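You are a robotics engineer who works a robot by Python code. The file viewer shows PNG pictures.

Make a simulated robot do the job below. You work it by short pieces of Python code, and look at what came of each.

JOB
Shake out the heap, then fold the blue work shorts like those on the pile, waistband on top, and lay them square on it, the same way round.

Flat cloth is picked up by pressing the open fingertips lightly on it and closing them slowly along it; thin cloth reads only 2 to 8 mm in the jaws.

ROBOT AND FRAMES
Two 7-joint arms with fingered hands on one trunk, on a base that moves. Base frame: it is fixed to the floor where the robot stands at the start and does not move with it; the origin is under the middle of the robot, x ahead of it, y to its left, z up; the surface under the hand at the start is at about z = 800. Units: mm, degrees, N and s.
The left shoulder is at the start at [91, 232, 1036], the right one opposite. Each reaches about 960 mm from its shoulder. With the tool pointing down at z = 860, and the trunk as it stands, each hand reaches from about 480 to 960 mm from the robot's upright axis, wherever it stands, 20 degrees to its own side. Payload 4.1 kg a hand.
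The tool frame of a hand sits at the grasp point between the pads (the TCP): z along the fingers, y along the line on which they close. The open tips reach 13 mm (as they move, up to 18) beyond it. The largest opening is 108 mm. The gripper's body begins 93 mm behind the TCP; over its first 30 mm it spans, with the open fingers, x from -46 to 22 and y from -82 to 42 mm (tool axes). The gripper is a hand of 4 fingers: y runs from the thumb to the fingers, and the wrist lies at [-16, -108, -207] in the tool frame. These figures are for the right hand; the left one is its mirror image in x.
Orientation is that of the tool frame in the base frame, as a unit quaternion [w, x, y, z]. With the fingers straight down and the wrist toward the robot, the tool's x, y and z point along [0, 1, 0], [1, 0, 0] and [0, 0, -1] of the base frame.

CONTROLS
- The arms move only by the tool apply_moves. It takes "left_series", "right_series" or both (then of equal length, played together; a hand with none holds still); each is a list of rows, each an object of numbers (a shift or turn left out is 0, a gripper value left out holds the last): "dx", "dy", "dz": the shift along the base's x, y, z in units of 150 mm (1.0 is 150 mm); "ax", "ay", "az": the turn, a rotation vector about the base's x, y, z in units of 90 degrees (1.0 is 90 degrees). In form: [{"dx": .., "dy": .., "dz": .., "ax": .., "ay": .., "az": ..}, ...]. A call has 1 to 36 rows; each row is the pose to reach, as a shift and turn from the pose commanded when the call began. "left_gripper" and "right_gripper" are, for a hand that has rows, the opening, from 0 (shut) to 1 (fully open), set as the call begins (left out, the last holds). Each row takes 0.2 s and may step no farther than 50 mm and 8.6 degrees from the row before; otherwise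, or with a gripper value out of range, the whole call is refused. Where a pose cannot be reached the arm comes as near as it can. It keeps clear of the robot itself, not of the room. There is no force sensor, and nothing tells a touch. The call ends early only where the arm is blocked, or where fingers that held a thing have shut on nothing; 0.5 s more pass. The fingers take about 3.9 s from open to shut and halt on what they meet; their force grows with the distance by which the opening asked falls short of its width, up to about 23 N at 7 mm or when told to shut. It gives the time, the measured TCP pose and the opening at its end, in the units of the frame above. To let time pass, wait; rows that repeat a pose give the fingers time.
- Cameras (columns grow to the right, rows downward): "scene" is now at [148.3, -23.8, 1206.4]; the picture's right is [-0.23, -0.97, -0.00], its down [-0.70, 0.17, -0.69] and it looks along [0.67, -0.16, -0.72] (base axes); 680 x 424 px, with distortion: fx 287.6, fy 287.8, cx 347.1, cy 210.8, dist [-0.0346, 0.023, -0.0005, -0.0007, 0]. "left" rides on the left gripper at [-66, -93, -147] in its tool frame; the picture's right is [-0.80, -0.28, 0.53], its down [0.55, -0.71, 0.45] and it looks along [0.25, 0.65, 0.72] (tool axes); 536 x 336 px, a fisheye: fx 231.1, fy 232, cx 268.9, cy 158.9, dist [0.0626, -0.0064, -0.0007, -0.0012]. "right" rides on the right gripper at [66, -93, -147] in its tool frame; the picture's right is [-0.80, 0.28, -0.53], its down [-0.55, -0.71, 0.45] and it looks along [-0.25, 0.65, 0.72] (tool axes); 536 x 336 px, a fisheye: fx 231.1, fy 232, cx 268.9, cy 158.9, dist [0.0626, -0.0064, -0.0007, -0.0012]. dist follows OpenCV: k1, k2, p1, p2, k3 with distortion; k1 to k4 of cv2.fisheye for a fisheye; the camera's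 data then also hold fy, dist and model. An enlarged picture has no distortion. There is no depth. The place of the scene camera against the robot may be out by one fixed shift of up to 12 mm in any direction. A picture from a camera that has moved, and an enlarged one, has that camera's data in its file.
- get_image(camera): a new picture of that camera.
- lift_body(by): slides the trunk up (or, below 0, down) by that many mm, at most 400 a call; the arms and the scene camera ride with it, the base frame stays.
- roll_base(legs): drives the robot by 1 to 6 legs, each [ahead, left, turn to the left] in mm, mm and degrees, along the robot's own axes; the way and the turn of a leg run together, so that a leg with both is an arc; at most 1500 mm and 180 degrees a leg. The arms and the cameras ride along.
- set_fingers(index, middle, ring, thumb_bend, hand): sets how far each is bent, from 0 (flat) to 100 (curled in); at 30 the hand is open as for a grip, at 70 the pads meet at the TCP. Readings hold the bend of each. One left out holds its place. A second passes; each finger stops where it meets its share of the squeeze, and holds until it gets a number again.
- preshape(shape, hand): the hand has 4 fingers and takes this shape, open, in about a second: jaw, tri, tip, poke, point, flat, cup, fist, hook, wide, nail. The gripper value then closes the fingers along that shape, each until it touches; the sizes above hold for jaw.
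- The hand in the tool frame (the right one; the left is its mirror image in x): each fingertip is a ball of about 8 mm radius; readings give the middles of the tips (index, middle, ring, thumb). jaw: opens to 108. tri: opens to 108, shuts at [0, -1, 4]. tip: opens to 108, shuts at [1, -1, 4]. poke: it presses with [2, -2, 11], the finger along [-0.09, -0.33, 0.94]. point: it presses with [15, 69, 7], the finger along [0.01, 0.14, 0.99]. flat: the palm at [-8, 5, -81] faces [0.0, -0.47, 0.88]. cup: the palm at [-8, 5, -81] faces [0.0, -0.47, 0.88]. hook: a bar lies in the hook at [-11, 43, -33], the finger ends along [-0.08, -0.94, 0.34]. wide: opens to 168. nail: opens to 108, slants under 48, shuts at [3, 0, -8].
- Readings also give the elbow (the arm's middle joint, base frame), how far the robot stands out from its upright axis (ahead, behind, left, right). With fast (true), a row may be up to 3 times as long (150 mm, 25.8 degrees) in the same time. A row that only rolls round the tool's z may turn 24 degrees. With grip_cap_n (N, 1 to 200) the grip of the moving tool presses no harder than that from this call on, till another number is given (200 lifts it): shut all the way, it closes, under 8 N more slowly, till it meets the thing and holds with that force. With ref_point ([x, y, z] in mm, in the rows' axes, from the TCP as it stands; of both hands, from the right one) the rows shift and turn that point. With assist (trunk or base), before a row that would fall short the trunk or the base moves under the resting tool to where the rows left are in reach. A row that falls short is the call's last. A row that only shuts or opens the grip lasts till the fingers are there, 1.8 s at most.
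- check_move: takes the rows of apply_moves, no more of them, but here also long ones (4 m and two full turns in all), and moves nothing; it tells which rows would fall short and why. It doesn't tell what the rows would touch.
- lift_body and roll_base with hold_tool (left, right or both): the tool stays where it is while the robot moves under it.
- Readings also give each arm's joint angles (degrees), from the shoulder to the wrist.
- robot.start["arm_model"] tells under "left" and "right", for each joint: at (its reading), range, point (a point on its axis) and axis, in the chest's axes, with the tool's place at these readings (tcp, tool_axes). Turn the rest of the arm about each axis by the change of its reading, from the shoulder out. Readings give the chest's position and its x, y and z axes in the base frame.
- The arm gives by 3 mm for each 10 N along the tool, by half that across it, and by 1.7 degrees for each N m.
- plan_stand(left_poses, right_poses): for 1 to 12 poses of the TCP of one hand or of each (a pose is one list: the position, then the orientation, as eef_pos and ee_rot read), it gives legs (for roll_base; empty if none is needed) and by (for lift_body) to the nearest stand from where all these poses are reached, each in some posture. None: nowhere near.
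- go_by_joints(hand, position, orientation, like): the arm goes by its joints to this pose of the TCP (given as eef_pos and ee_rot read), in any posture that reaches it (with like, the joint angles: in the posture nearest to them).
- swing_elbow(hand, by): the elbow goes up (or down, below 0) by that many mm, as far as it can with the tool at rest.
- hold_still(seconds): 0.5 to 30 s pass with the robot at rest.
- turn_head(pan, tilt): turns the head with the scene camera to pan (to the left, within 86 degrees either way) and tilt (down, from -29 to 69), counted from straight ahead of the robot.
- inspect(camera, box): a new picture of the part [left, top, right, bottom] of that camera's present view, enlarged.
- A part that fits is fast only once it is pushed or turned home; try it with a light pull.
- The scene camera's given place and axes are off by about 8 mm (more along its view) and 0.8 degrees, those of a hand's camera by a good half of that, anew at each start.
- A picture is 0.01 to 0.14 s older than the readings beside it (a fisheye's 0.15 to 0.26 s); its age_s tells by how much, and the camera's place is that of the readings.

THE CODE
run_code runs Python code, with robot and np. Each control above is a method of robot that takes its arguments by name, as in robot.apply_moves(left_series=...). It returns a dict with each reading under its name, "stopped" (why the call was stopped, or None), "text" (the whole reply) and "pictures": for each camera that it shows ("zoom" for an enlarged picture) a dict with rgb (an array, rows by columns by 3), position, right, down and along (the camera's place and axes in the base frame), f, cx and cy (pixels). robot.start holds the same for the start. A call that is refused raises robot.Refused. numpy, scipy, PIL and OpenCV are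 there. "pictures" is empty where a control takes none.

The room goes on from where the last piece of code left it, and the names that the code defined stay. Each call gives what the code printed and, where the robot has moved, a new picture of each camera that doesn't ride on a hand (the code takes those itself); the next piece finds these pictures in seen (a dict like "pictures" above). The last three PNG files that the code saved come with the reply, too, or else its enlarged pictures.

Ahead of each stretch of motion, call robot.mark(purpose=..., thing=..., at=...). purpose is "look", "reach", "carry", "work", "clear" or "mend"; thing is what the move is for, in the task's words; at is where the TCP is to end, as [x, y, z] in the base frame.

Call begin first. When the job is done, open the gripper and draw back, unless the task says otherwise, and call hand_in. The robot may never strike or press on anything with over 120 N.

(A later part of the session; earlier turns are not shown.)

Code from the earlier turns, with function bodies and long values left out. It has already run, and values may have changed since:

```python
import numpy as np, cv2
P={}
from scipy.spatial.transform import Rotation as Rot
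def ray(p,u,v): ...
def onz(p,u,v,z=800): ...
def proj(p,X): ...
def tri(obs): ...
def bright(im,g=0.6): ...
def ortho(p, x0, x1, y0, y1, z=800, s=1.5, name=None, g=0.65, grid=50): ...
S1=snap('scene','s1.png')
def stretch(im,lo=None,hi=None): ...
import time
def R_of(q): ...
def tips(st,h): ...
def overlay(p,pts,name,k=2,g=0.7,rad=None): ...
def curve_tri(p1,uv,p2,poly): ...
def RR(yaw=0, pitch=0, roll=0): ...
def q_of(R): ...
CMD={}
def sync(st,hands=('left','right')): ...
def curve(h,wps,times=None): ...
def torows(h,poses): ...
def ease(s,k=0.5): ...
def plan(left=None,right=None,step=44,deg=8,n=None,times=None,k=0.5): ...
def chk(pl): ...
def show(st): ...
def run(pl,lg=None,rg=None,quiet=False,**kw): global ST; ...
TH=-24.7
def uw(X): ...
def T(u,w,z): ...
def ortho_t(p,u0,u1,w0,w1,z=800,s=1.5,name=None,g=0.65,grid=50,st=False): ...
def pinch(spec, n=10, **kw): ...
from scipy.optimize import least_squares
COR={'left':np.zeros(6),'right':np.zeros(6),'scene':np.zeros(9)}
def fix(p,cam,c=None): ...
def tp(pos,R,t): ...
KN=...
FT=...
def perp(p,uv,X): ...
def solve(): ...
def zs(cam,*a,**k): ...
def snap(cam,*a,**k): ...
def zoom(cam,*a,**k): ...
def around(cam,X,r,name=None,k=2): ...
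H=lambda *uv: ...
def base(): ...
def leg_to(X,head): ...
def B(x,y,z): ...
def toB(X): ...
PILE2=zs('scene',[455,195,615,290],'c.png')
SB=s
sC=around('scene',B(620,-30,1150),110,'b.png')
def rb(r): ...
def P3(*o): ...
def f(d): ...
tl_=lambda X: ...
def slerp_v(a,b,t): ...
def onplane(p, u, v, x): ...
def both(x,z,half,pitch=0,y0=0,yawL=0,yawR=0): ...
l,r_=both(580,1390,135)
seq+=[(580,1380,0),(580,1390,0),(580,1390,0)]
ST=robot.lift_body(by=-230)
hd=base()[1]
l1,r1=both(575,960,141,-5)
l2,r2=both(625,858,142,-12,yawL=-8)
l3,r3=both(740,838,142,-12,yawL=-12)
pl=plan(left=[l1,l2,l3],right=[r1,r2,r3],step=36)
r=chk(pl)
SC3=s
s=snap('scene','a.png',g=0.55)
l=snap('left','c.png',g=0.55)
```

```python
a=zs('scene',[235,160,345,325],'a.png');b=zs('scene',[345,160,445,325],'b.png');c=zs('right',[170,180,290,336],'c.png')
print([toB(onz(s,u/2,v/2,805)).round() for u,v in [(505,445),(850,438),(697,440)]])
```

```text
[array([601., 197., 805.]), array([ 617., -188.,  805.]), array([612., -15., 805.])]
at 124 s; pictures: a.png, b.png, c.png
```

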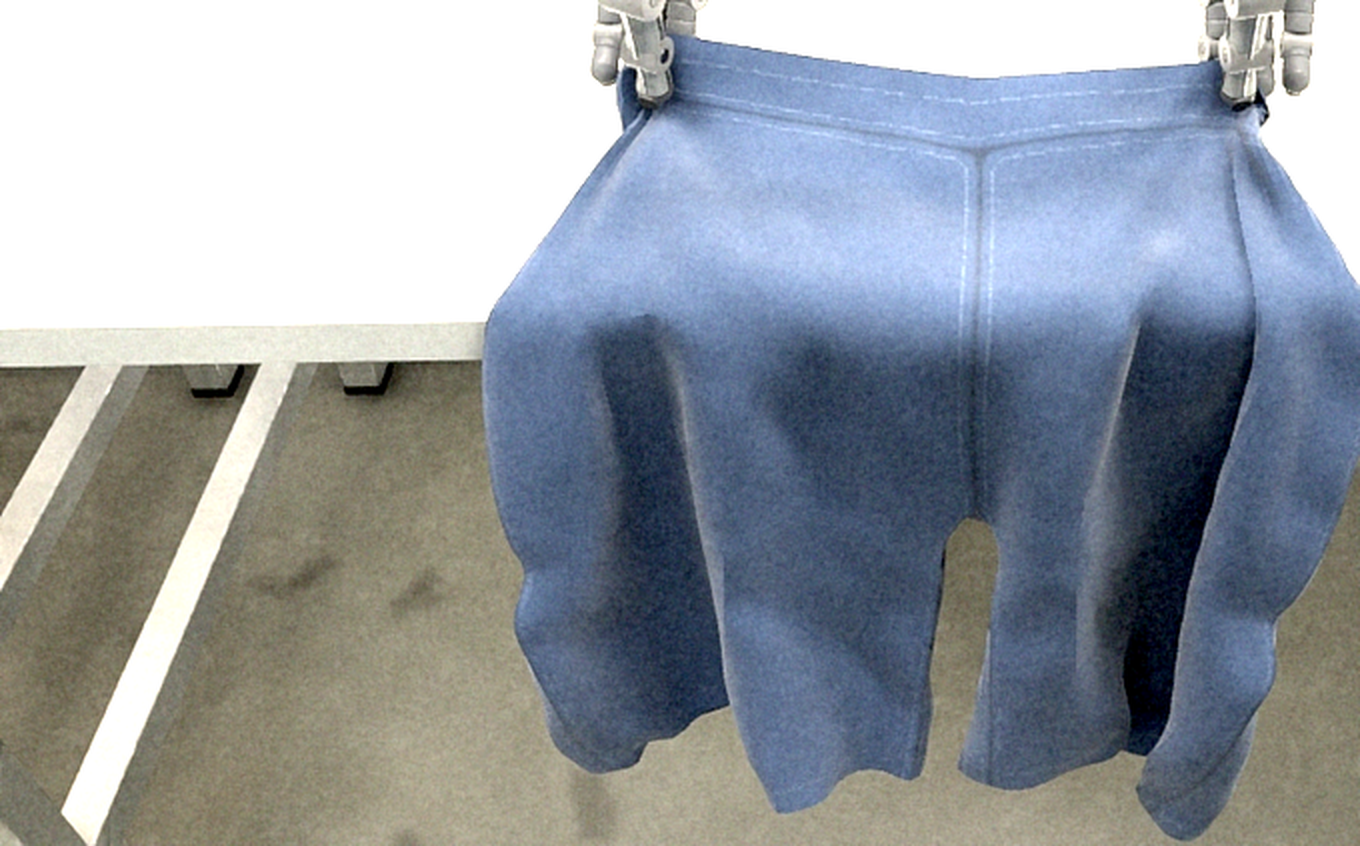

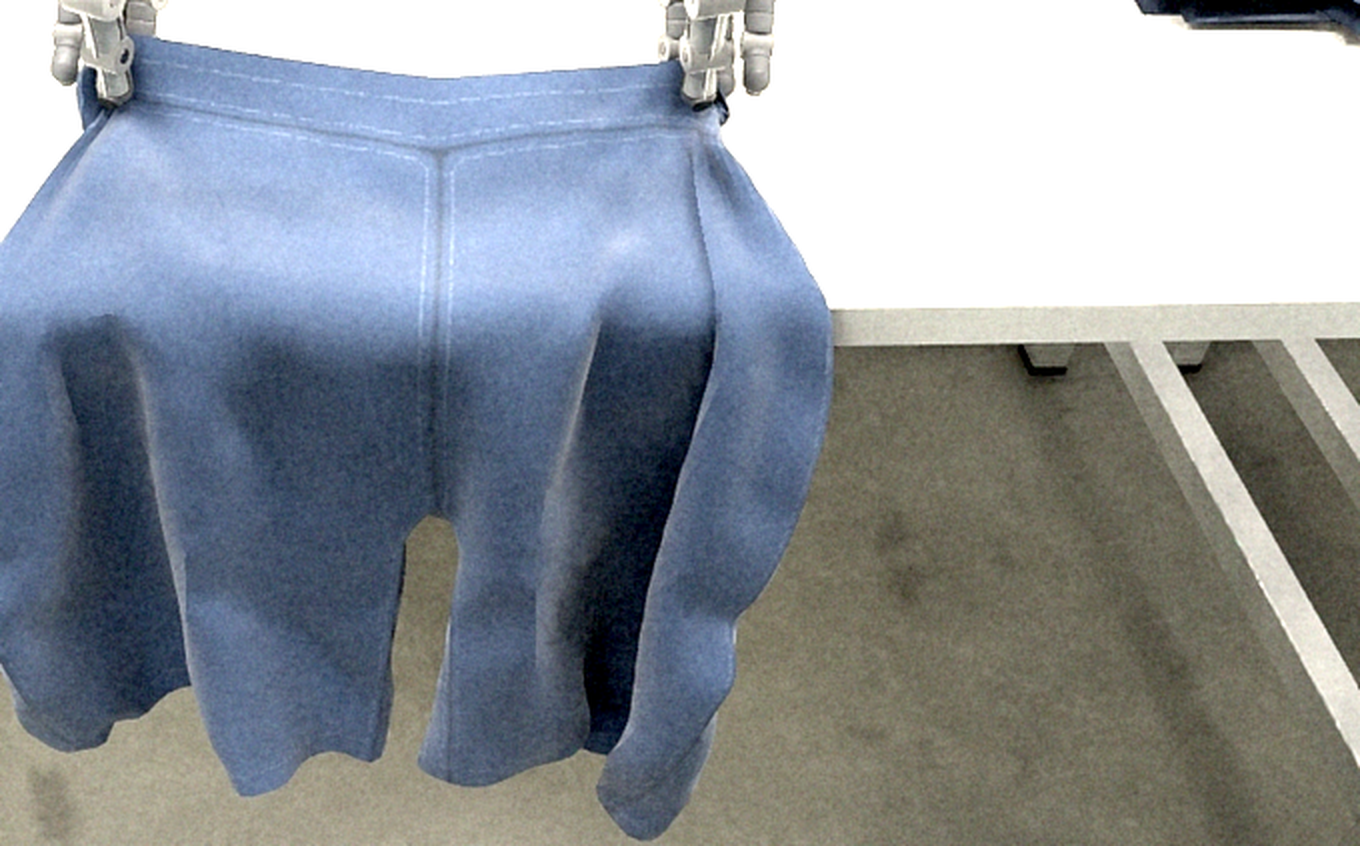

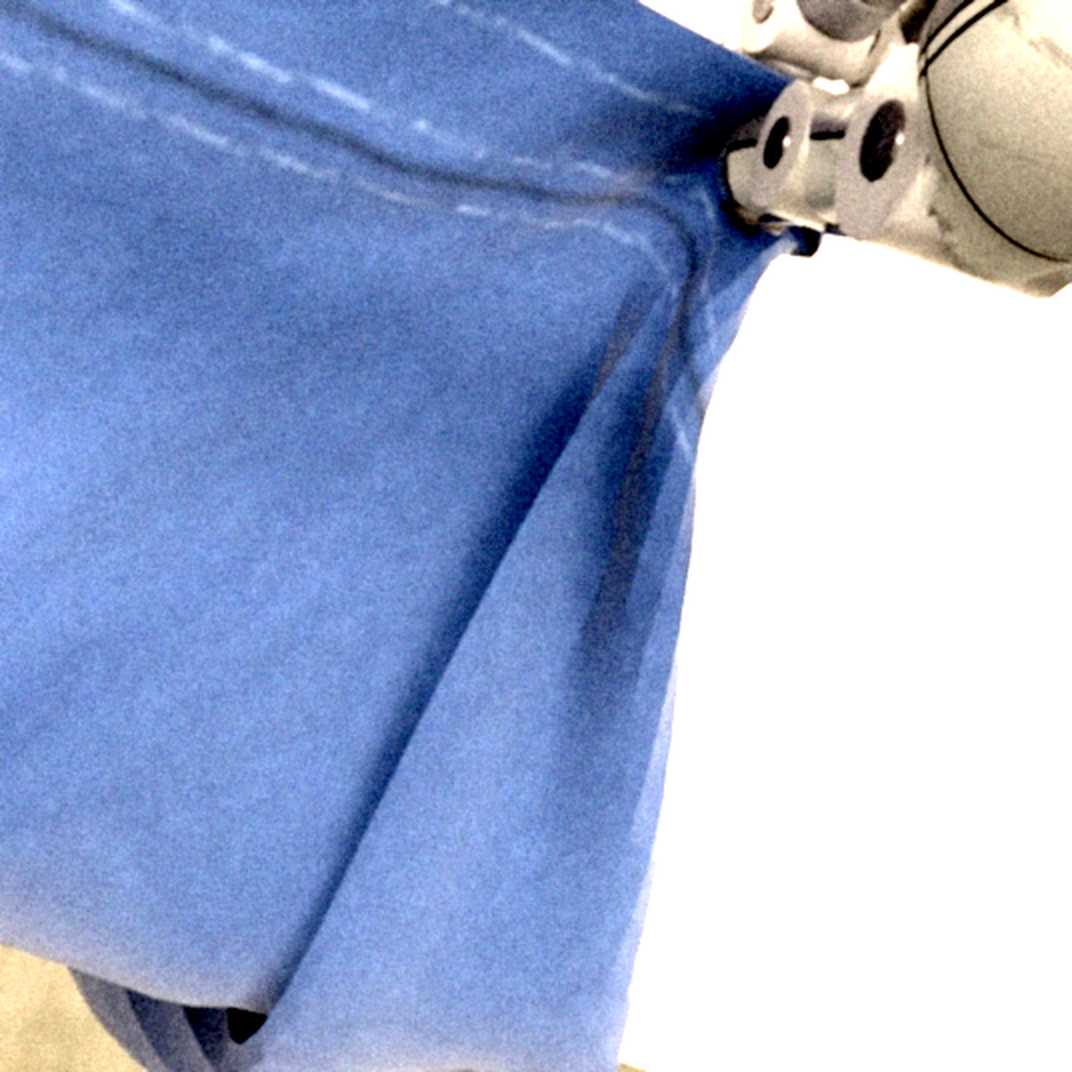

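```python
l4,r4=both(870,832,142,-8,yawL=-10)
robot.mark(purpose='work',thing='draw the shorts flat over the table edge',at=T(760,-190,832).round().tolist())
pl=plan(left=[l4],right=[r4],step=30);chk(pl)
run(pl,quiet=True)
ST=robot.roll_base(legs=[[335,0,0]]);sync(ST);show(ST);hd=base()[1];print(uw(base()[0]),uw(CMD['left'][0]),uw(CMD['right'][0]))
s=snap('scene','a.png',g=0.55);c=snap('right','b.png',g=0.55);l=snap('left','c.png',g=0.55)
```

```text
6 rows: every row is in reach
left fingertips at the last pose, as now bent (base frame): [[420.0, -107.0, 827.0], [431.0, -90.0, 827.0], [441.0, -75.0, 832.0], [418.0, -94.0, 830.0]]
right fingertips at the last pose, as now bent (base frame): [[313.0, -347.0, 826.0], [301.0, -365.0, 828.0], [293.0, -379.0, 832.0], [300.0, -350.0, 829.0]]
t 129.9 stopped None base [-128.7, 4.5, -25.1] chest z 1049.2
  left [726.1, -241.4, 831.5] err [0. 0. 0.] rot err 0.0 open 0.0 bend [69.0, 71.0, 71.0, 70.0] 
     tips [[-9.8, 3.2, 4.4], [10.4, 2.0, 4.9], [27.4, 0.8, 0.3], [-0.6, -6.7, 2.1]] 
     q [85.4, 29.5, -76.9, 49.0, 78.1, -60.1, 30.1] elb [423.0, 63.0, 1062.0]
  right [604.4, -497.4, 831.5] err [0. 0. 0.] rot err 0.0 open 0.0 bend [67.0, 71.0, 72.0, 70.0] 
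     tips [[10.2, 5.1, 5.2], [-11.4, 1.2, 4.1], [-27.3, 0.3, 0.3], [2.0, -5.2, 5.0]] 
     q [84.6, 28.6, -75.4, 50.4, 71.0, -63.9, 43.1] elb [178.0, -458.0, 1055.0]
[-118.8  -49.7    0. ] [760.5  84.1 831.5] [ 756.9 -199.3  831.5]
at 130 s; pictures: scene, a.png, b.png, c.png
```

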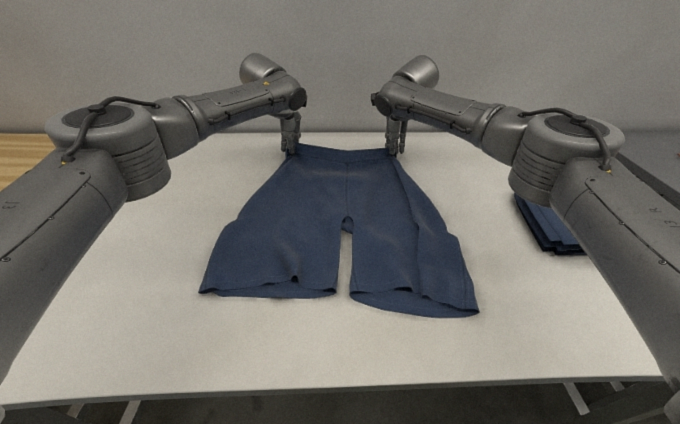

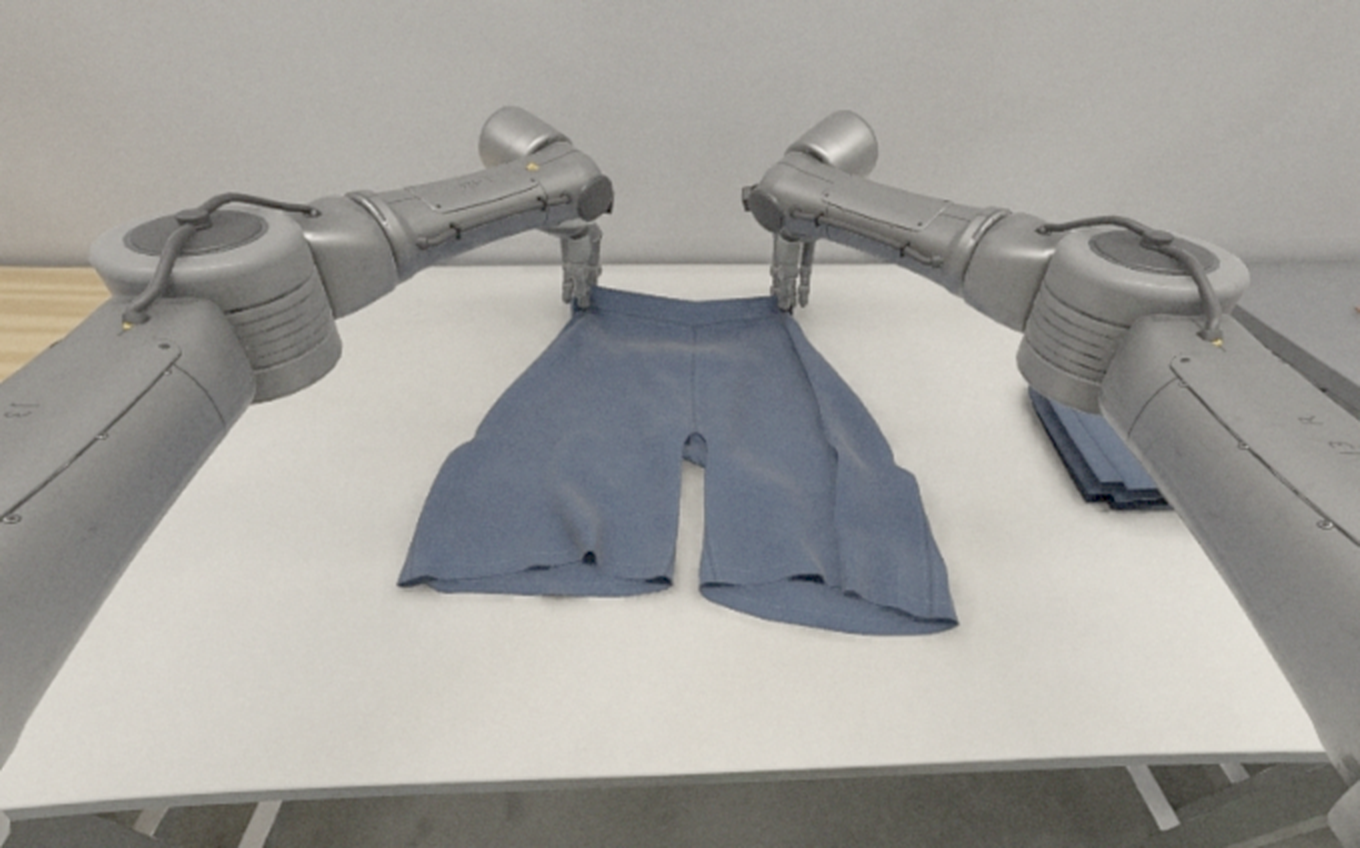

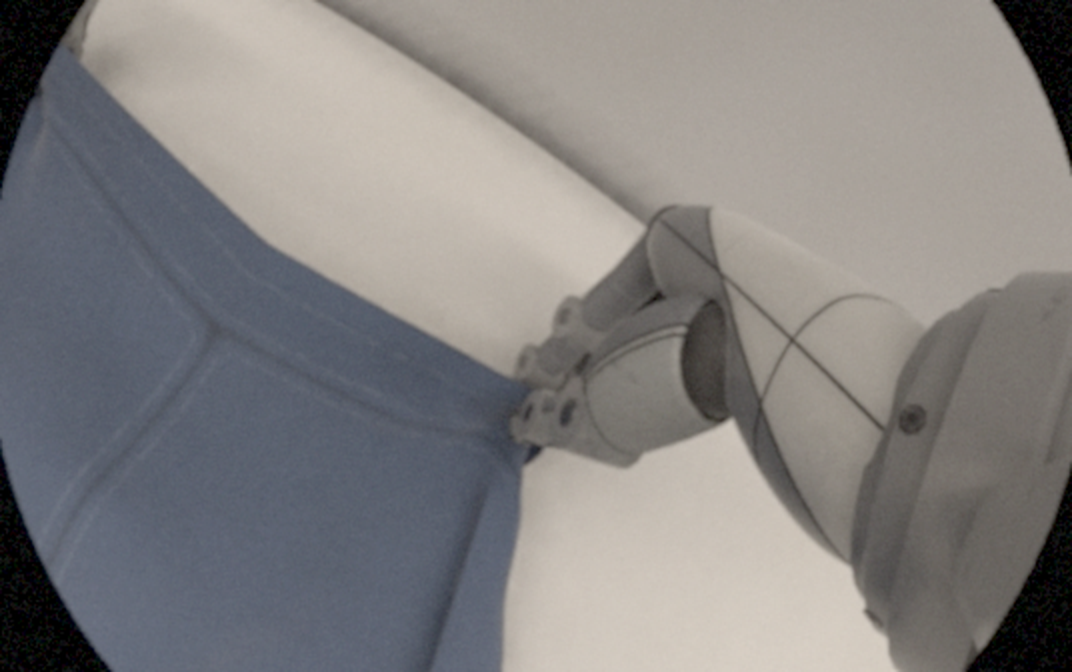

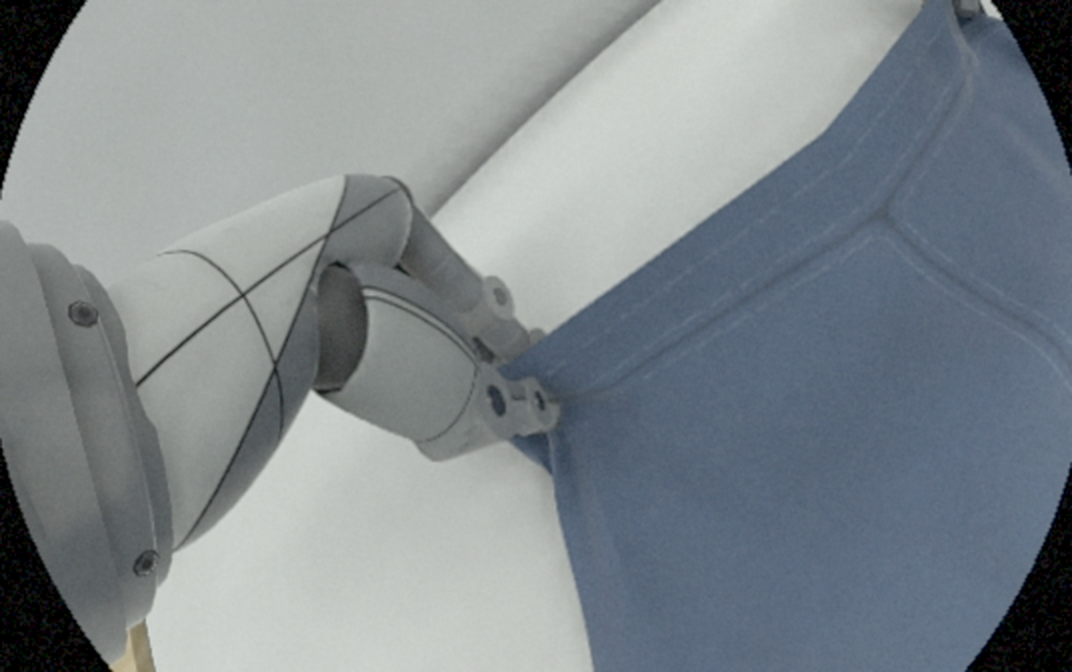

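```python
def unfix(p,cam):
    c=COR[cam];M2=np.array([p['right'],p['down'],p['along']]).T
    M=M2@Rot.from_rotvec(np.radians(c[3:6])).as_matrix().T
    q=dict(p);q['position']=np.array(p['position'])-M@c[:3]-(c[6:9] if cam=='scene' else 0);q['right'],q['down'],q['along']=M.T;return q
rSB,rSC3,rsC,ra,rs=[unfix(p,'scene') for p in (SB,SC3,sC,a,s)]
rPILE2=unfix(PILE2,'scene')
h2=lambda u,v:(u/2-.25,v/2-.25)
RgC=RR(-24.9+62,0,68)
KN2=KN+[('scene',rsC,h2(765,205),tp([299.7,-272.8,1164.8],RgC,[8.9,30.5,4.2]),1.5),('scene',rsC,h2(1012,298),tp([299.7,-272.8,1164.8],RgC,[-3.5,-31.3,2.4]),1.5),
 ('scene',ra,h2(604,68),tp([306.5,-41.9,836.2],RR(-25-12,-12),[27.4,0.8,0.3]),1.5),('scene',ra,h2(1297,78),tp([186.4,-299.8,836.5],RR(-25,-12),[-27.3,0.3,0.3]),1.5)]
# table edge points: (picture, uv, edge) ; each picture gets its own small base-odometry offset
TE=[(rSB,[(h2(100,682),'nl'),(h2(1327,650),'nr'),(h2(360,326),'fl'),(h2(1040,323),'fr')]),
    (rSC3,[(h2(57,452),'nl'),(h2(347,194),'fl'),(h2(1049,196),'fr'),(h2(1300,434),'n'),(h2(900,441),'n')]),
    (P['scene'],[((200,98.5),'fl'),((679,143.5),'f'),((0,382),'n'),((210,423),'n'),((0,262),'l')]),
    (S1,[((0,167),'f'),((451,76),'fr'),((600,270),'n'),((680,222),'n')]),
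    (rs,[(h2(10,810),'n'),(h2(1310,751),'n'),(h2(640,264),'f')])]
def solve2():
    X0=[tri([(p,*uv) for _,p,uv in o])[0] for o,_,_ in FT];nF=3*len(FT)
    def res(x):
        C={'left':x[:6],'right':x[6:12],'scene':x[12:21]};r=[]
        for k in ('left','right'): r+=list(C[k][:3]/4)+list(C[k][3:]/0.5)
        r+=list(C['scene'][:3]/6)+list(C['scene'][3:6]/0.7)+list(C['scene'][6:]/5)
        for cam,p,uv,X,s_ in KN2: r+=list(perp(fix(p,cam,C[cam]),uv,X)/s_)
        for i,(o,z,s_) in enumerate(FT):
            X=x[21+3*i:24+3*i]
            for cam,p,uv in o: r+=list(perp(fix(p,cam,C[cam]),uv,X)/s_)
            if z: r.append((X[2]-z)/2)
        th,un,uf,wl,wr,zt=x[21+nF:27+nF];r.append((zt-800)/2)
        for j,(p,obs) in enumerate(TE):
            o=x[27+nF+3*j:30+nF+3*j];w_=0.01 if j in (2,3) else 1
            r+=[o[0]/(5*w_),o[1]/(5*w_),o[2]/(0.4*w_)]
            q=fix(p,'scene',C['scene']);t=np.radians(th+o[2]);U=np.array([np.cos(t),np.sin(t),0]);W=np.array([-U[1],U[0],0])
            for uv,e in obs:
                X=onz(q,*uv,zt);u,w=X@U+o[0],X@W+o[1];sg=np.linalg.norm(X-q['position'])/300
                if 'n' in e: r.append((u-un)/sg)
                if 'f' in e: r.append((u-uf)/sg/2)
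                if 'l' in e: r.append((w-wl)/sg)
                if 'r' in e: r.append((w-wr)/sg)
        return np.array(r)
    s_=least_squares(res,np.r_[COR['left'],COR['right'],COR['scene'],np.ravel(X0),TH,170,917,650,-850,800,np.zeros(3*len(TE))],loss='soft_l1');x=s_.x
    COR.update(left=x[:6],right=x[6:12],scene=x[12:21])
    for k in COR: print(k,COR[k].round(2))
    print([round(float(np.linalg.norm(perp(fix(p,c),uv,X))),1) for c,p,uv,X,_ in KN2]);print('table',x[21+nF:27+nF].round(1),x[27+nF:].round(1));print(np.abs(s_.fun).max())
solve2()
zf=zs('scene',[185,130,500,330],'b.png')
ortho_t(zf,230,830,-400,300,z=806,s=1.6,name='a.png',st=True);
```

```text
left [ 3.27  5.69 -0.17 -0.23  0.23 -0.18]
right [ 0.32 -0.22 -7.36  0.28 -0.    0.19]
scene [ 0.9   3.29 -6.23  0.16  0.8  -0.46  0.65 -1.12 -0.82]
[0.4, 0.7, 2.1, 3.7, 1.6, 1.8, 0.6, 1.0, 2.2, 0.5, 0.3, 1.1, 1.2, 0.5, 2.2, 1.1, 2.0, 1.4, 1.9]
table [ -23.2  164.8  928.6  631.3 -867.6  800.3] [-1.   1.9  0.  -1.8  1.2  0.   0.  -0.  -0.  -0.  -0.   0.  -0.3  0.
  0.1]
1.8403903049346702
at 130 s; pictures: b.png, a.png
```

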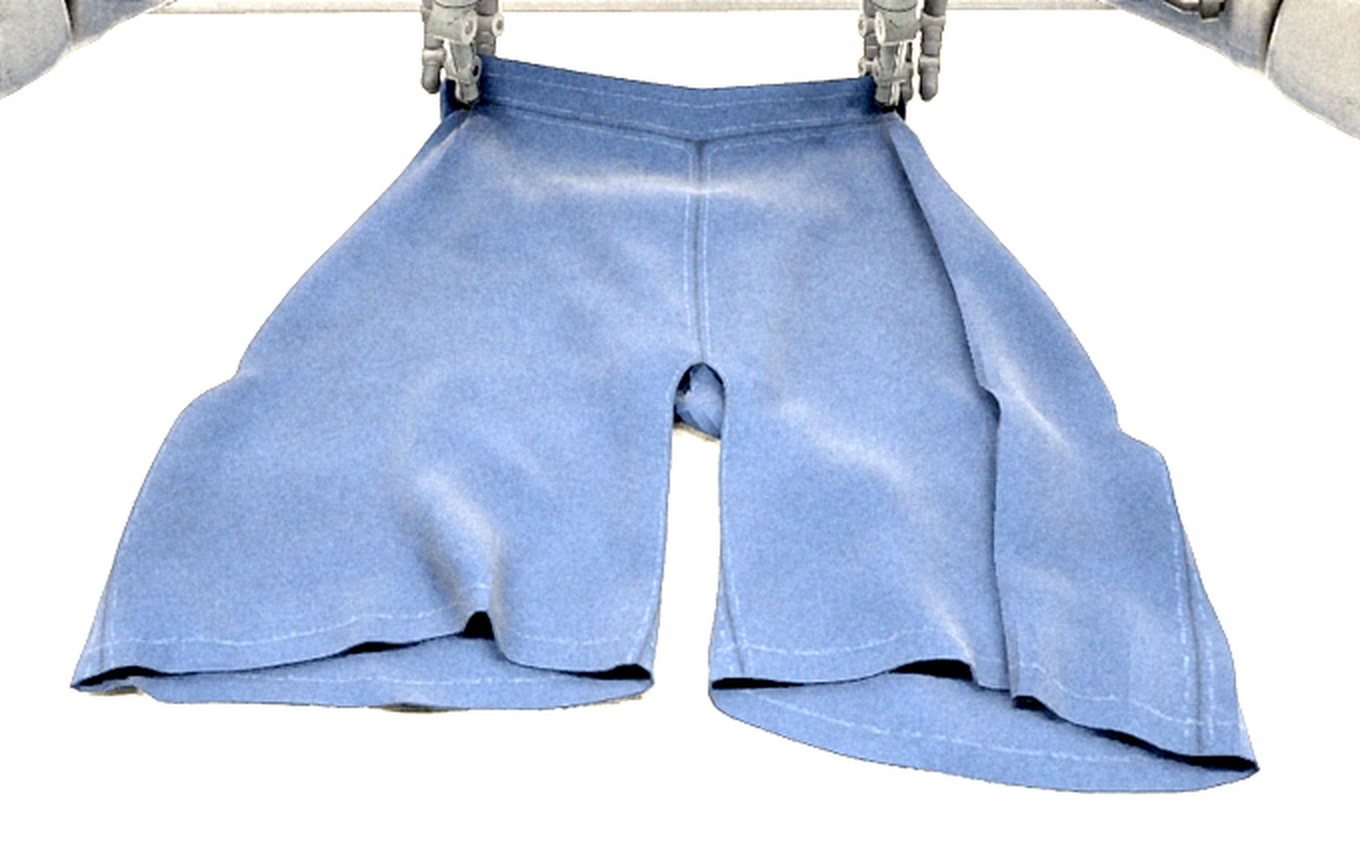

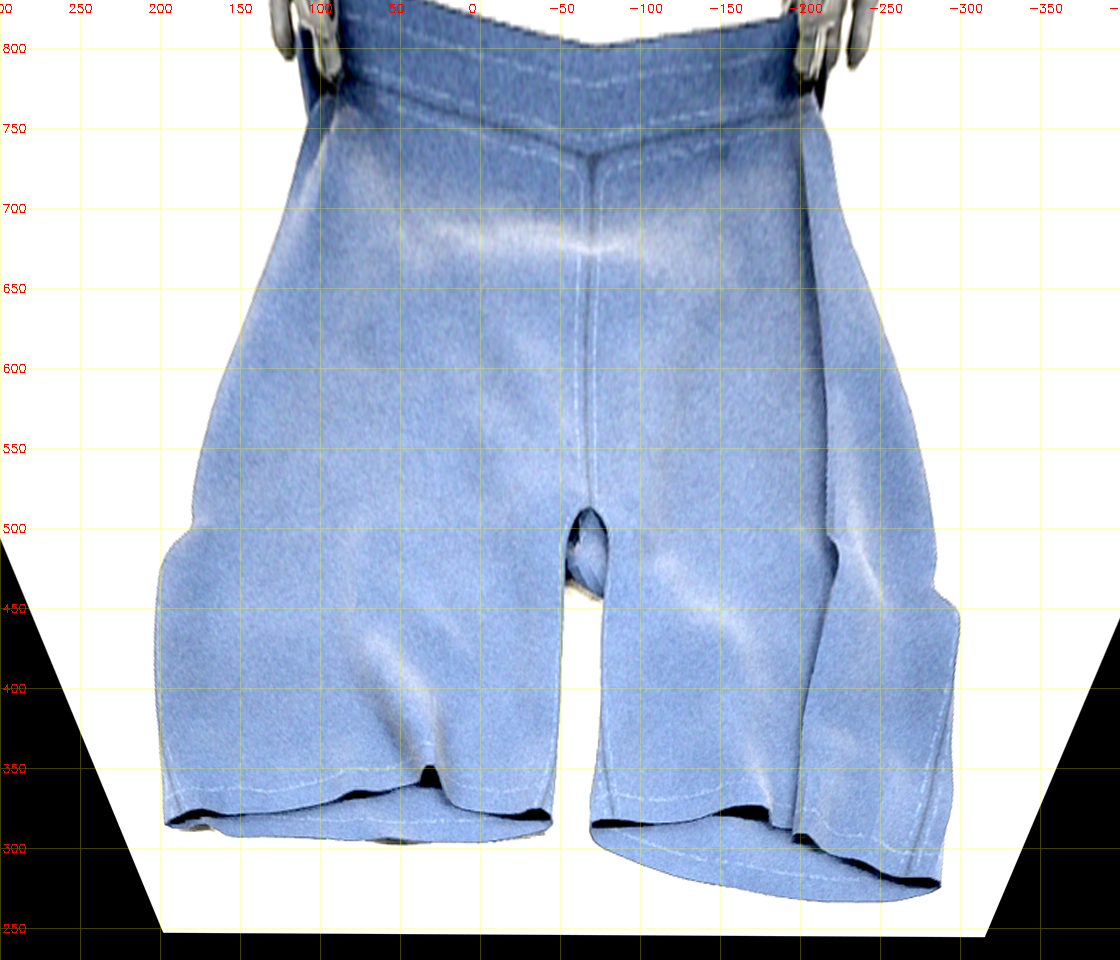

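```python
TH=-23.2
Uv=np.array([np.cos(np.radians(TH)),np.sin(np.radians(TH)),0]);Wv=np.array([-Uv[1],Uv[0],0])
print(uw(base()[0]),uw(CMD['left'][0]),uw(CMD['right'][0]))
u0,w0,_=uw(CMD['right'][0])
robot.mark(purpose='mend',thing='tucked right waistband corner',at=T(u0-18,w0+62,826).round().tolist())
pl=plan(right=[(T(u0-5,w0+14,905),RR(TH-15,-5,-12))],step=20);chk(pl)
run(pl,quiet=True)
a=around('scene',T(u0,w0,860),110,'a.png');c=zs('right',[170,150,330,336],'b.png');l=zs('left',[400,0,536,170],'c.png')
```

```text
[-120.1  -46.6    0. ] [762.5  64.2 831.5] [ 751.5 -219.1  831.5]
5 rows: every row is in reach
right fingertips at the last pose, as now bent (base frame): [[614.0, -479.0, 898.0], [599.0, -493.0, 904.0], [588.0, -503.0, 911.0], [601.0, -478.0, 901.0]]
at 132 s; pictures: scene, a.png, b.png, c.png
```

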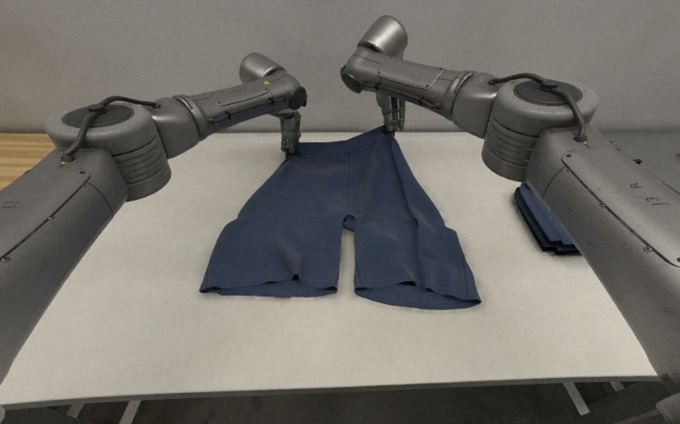

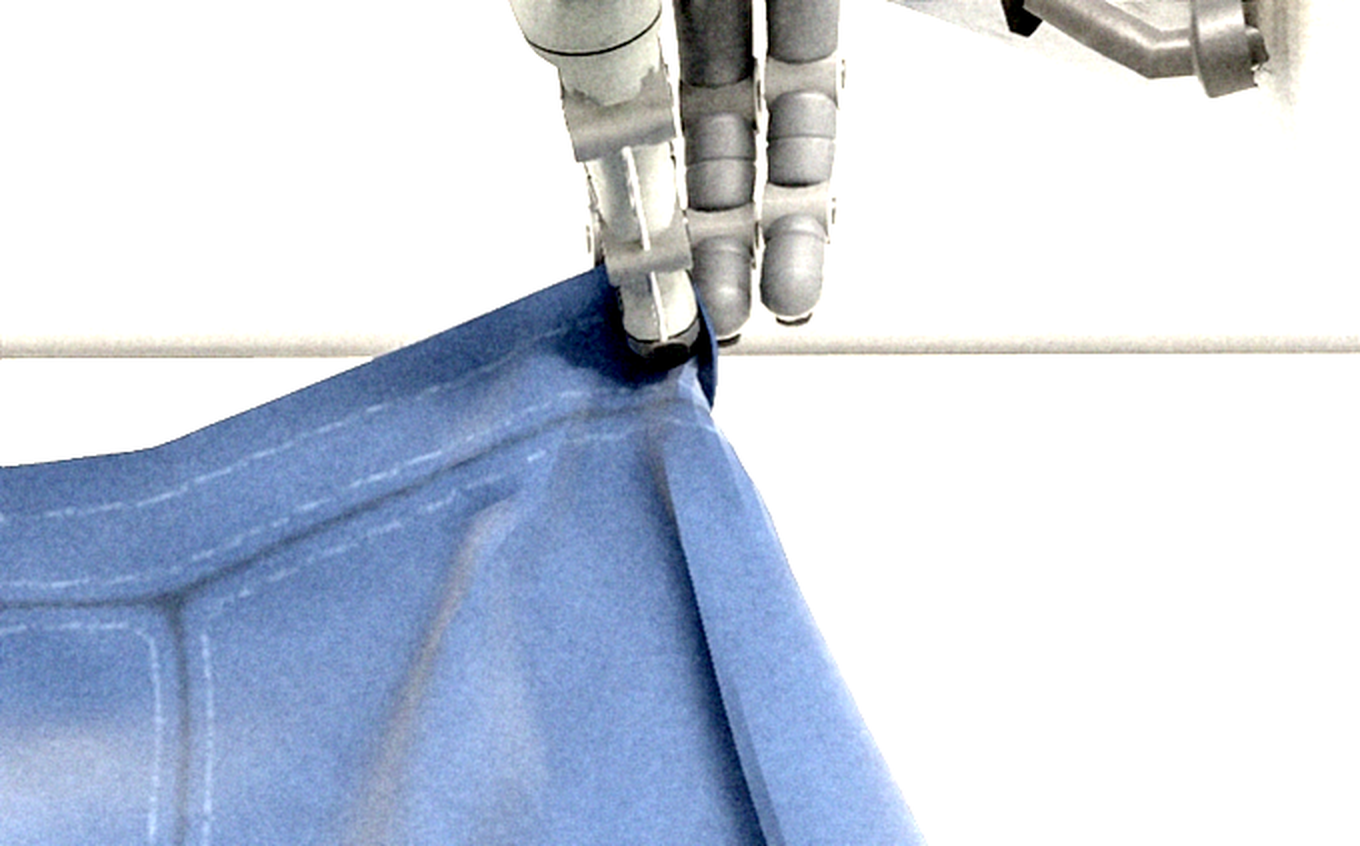

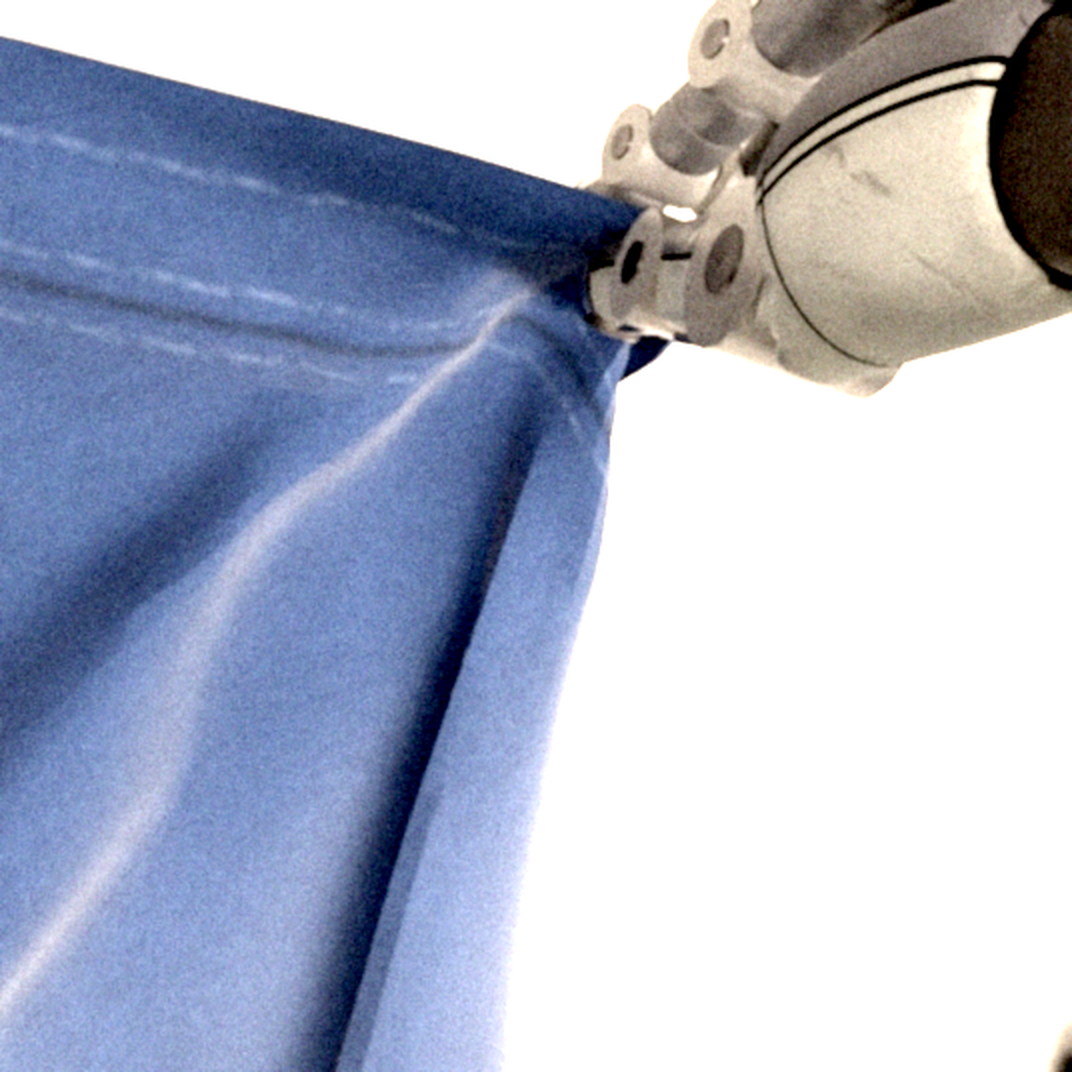

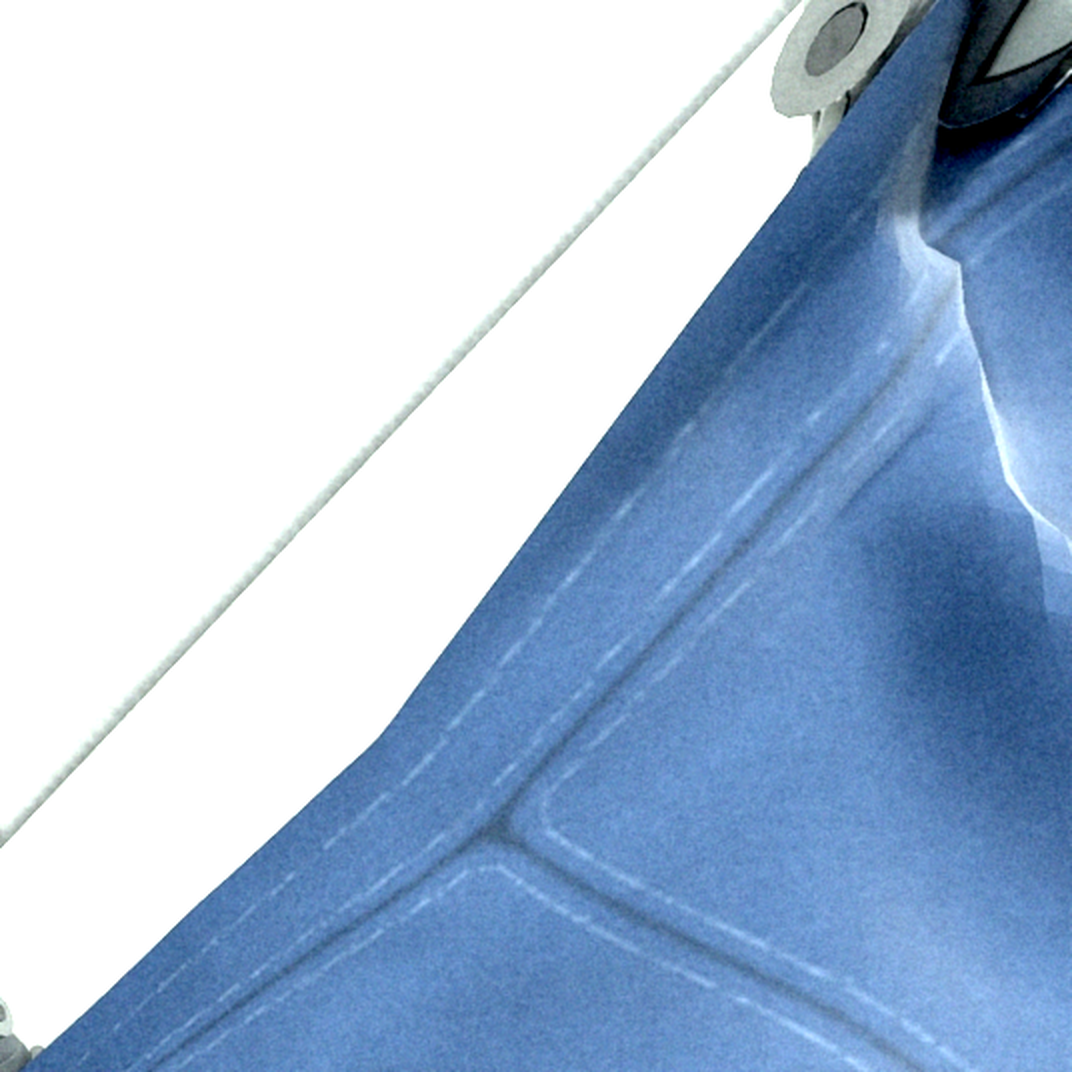

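```python
pl=plan(right=[(T(u0-12,w0+8,868),RR(TH-22,-5,-12)),(T(u0-26,w0+42,842),RR(TH-28,-5,-12)),(T(u0-34,w0+72,830),RR(TH-28,-5,-10))],step=16);chk(pl)
run(pl)
a=around('scene',T(u0-30,w0+20,830),120,'a.png');c=zs('right',[170,150,330,336],'b.png')
```

```text
11 rows: every row is in reach
right fingertips at the last pose, as now bent (base frame): [[611.0, -416.0, 823.0], [593.0, -427.0, 828.0], [580.0, -435.0, 835.0], [599.0, -413.0, 826.0]]
t 134.5 stopped None base [-128.7, 4.5, -25.1] chest z 1047.8
  left [726.4, -241.3, 832.2] err [0.3 0.1 0.7] rot err 0.1 open 0.0 bend [69.0, 71.0, 71.0, 70.0] 
     tips [[-9.8, 3.2, 4.4], [10.4, 2.0, 4.9], [27.4, 0.8, 0.3], [-0.6, -6.7, 2.1]] 
     q [85.6, 29.5, -76.8, 48.8, 78.3, -60.2, 30.0] elb [423.0, 62.0, 1061.0]
  right [601.4, -417.5, 830.4] err [-0.1  0.4  0.4] rot err 0.3 open 0.0 bend [67.0, 71.0, 72.0, 70.0] 
     tips [[10.1, 6.4, 4.2], [-11.4, 1.2, 4.1], [-27.3, 0.3, 0.3], [2.0, -5.2, 5.0]] 
     q [89.1, 16.3, -82.3, 47.4, 61.6, -83.2, 75.2] elb [217.0, -379.0, 1056.0]
at 135 s; pictures: scene, a.png, b.png
```

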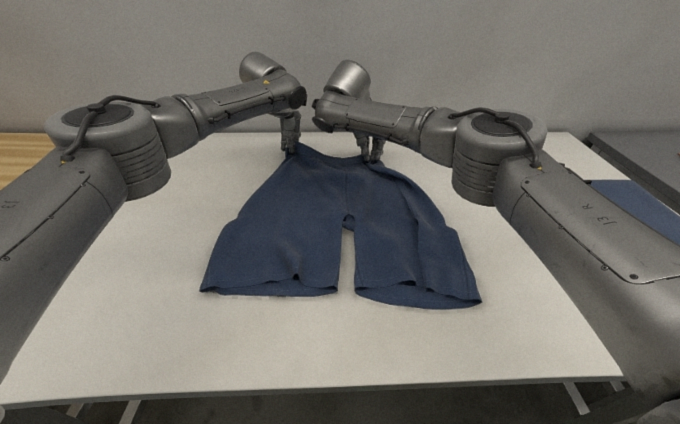

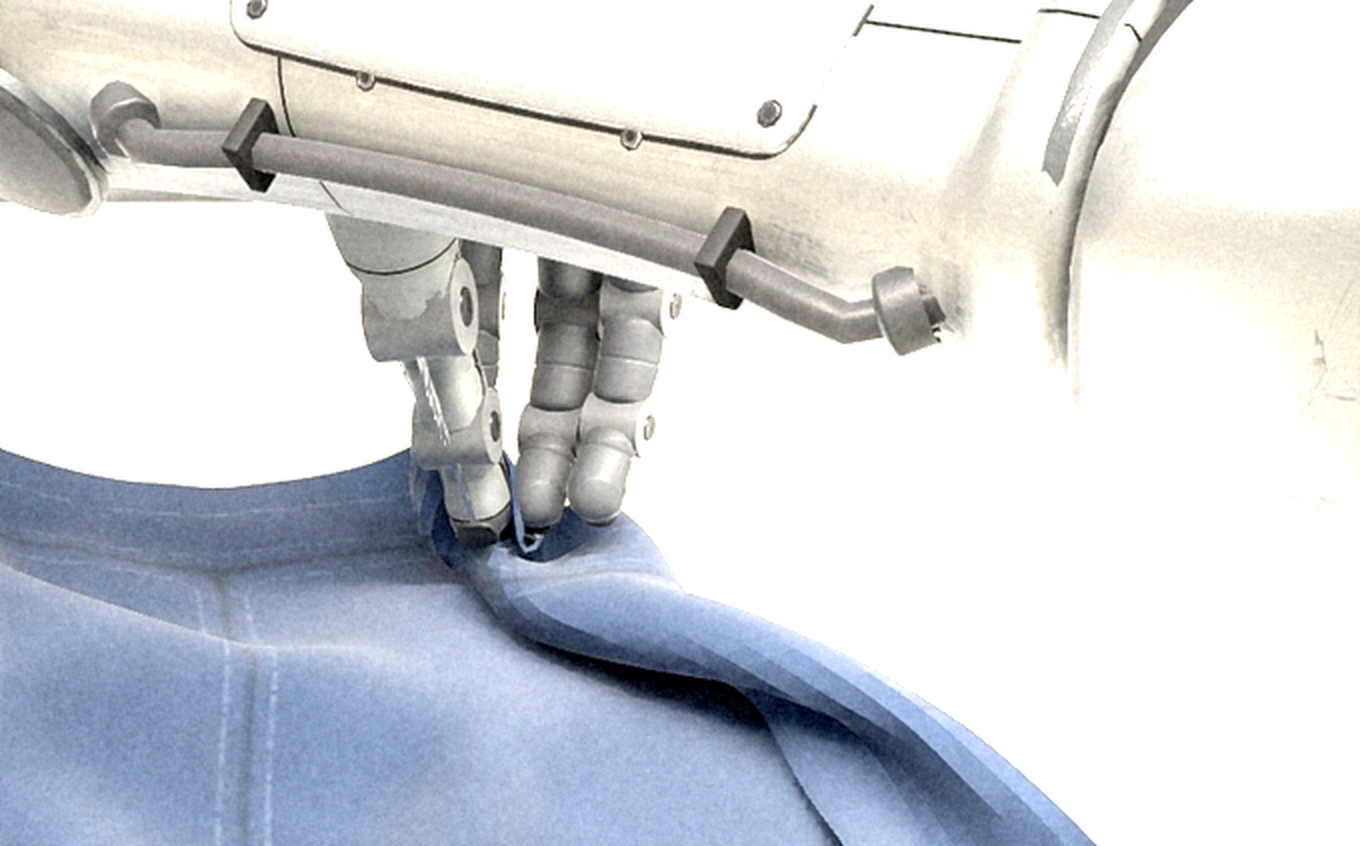

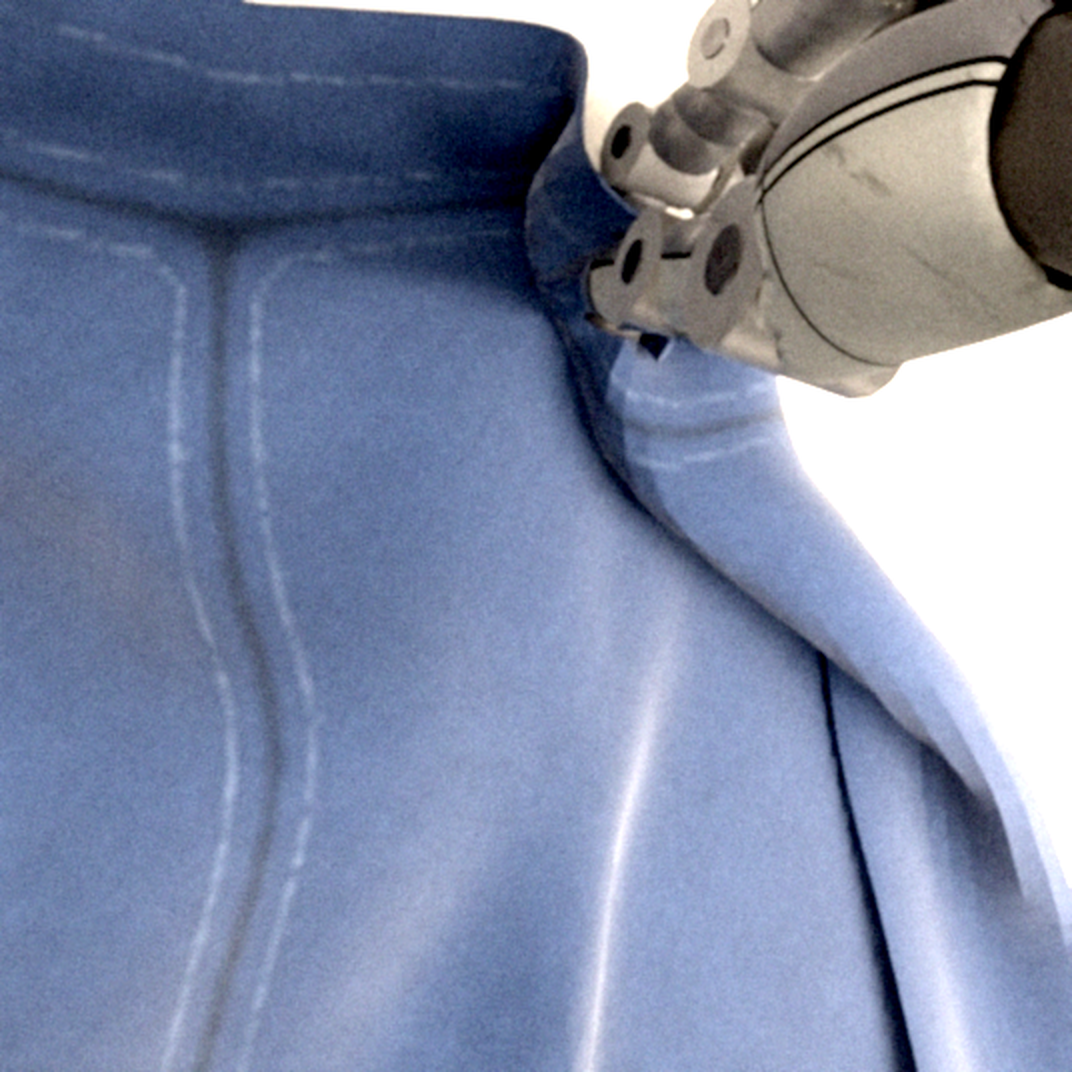

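```python
p,R=CMD['right']
robot.mark(purpose='mend',thing='right waistband corner',at=T(765,-205,885).round().tolist())
pl=plan(right=[(p+R.apply([0,10,-3]),R),(p+R.apply([0,22,0])+[0,0,30],R),(T(765,-205,885),RR(TH+15,-5,0))],times=[0.3,0.55,1],n=13,k=0.2);chk(pl)
run(pl,rg=0.5)
a=around('scene',T(720,-170,815),120,'a.png');c=zs('right',[120,150,310,336],'b.png');l=zs('left',[420,30,536,200],'c.png')
```

```text
14 rows: every row is in reach
right fingertips at the last pose, as now bent (base frame): [[629.0, -481.0, 880.0], [622.0, -501.0, 881.0], [618.0, -517.0, 885.0], [617.0, -487.0, 882.0]]
t 137.8 stopped None base [-128.7, 4.5, -25.1] chest z 1049.3
  left [725.9, -241.4, 831.9] err [-0.2  0.   0.4] rot err 0.0 open 0.0 bend [69.0, 71.0, 71.0, 70.0] 
     tips [[-9.8, 3.2, 4.4], [10.4, 2.0, 4.9], [27.4, 0.8, 0.3], [-0.6, -6.7, 2.1]] 
     q [85.4, 29.6, -76.8, 49.2, 78.1, -60.1, 30.2] elb [423.0, 63.0, 1062.0]
  right [622.4, -490.7, 884.8] err [ 0.  -0.9 -0.2] rot err 0.2 open 53.6 bend [50.0, 50.0, 50.0, 51.0] 
     tips [[8.9, 34.3, 3.9], [-10.0, 35.6, 4.5], [-27.3, 35.5, -0.3], [-2.9, -34.9, 3.4]] 
     q [87.8, 27.9, -69.9, 45.1, 78.3, -61.8, 19.7] elb [184.0, -448.0, 1078.0]
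at 138 s; pictures: scene, a.png, b.png, c.png
```

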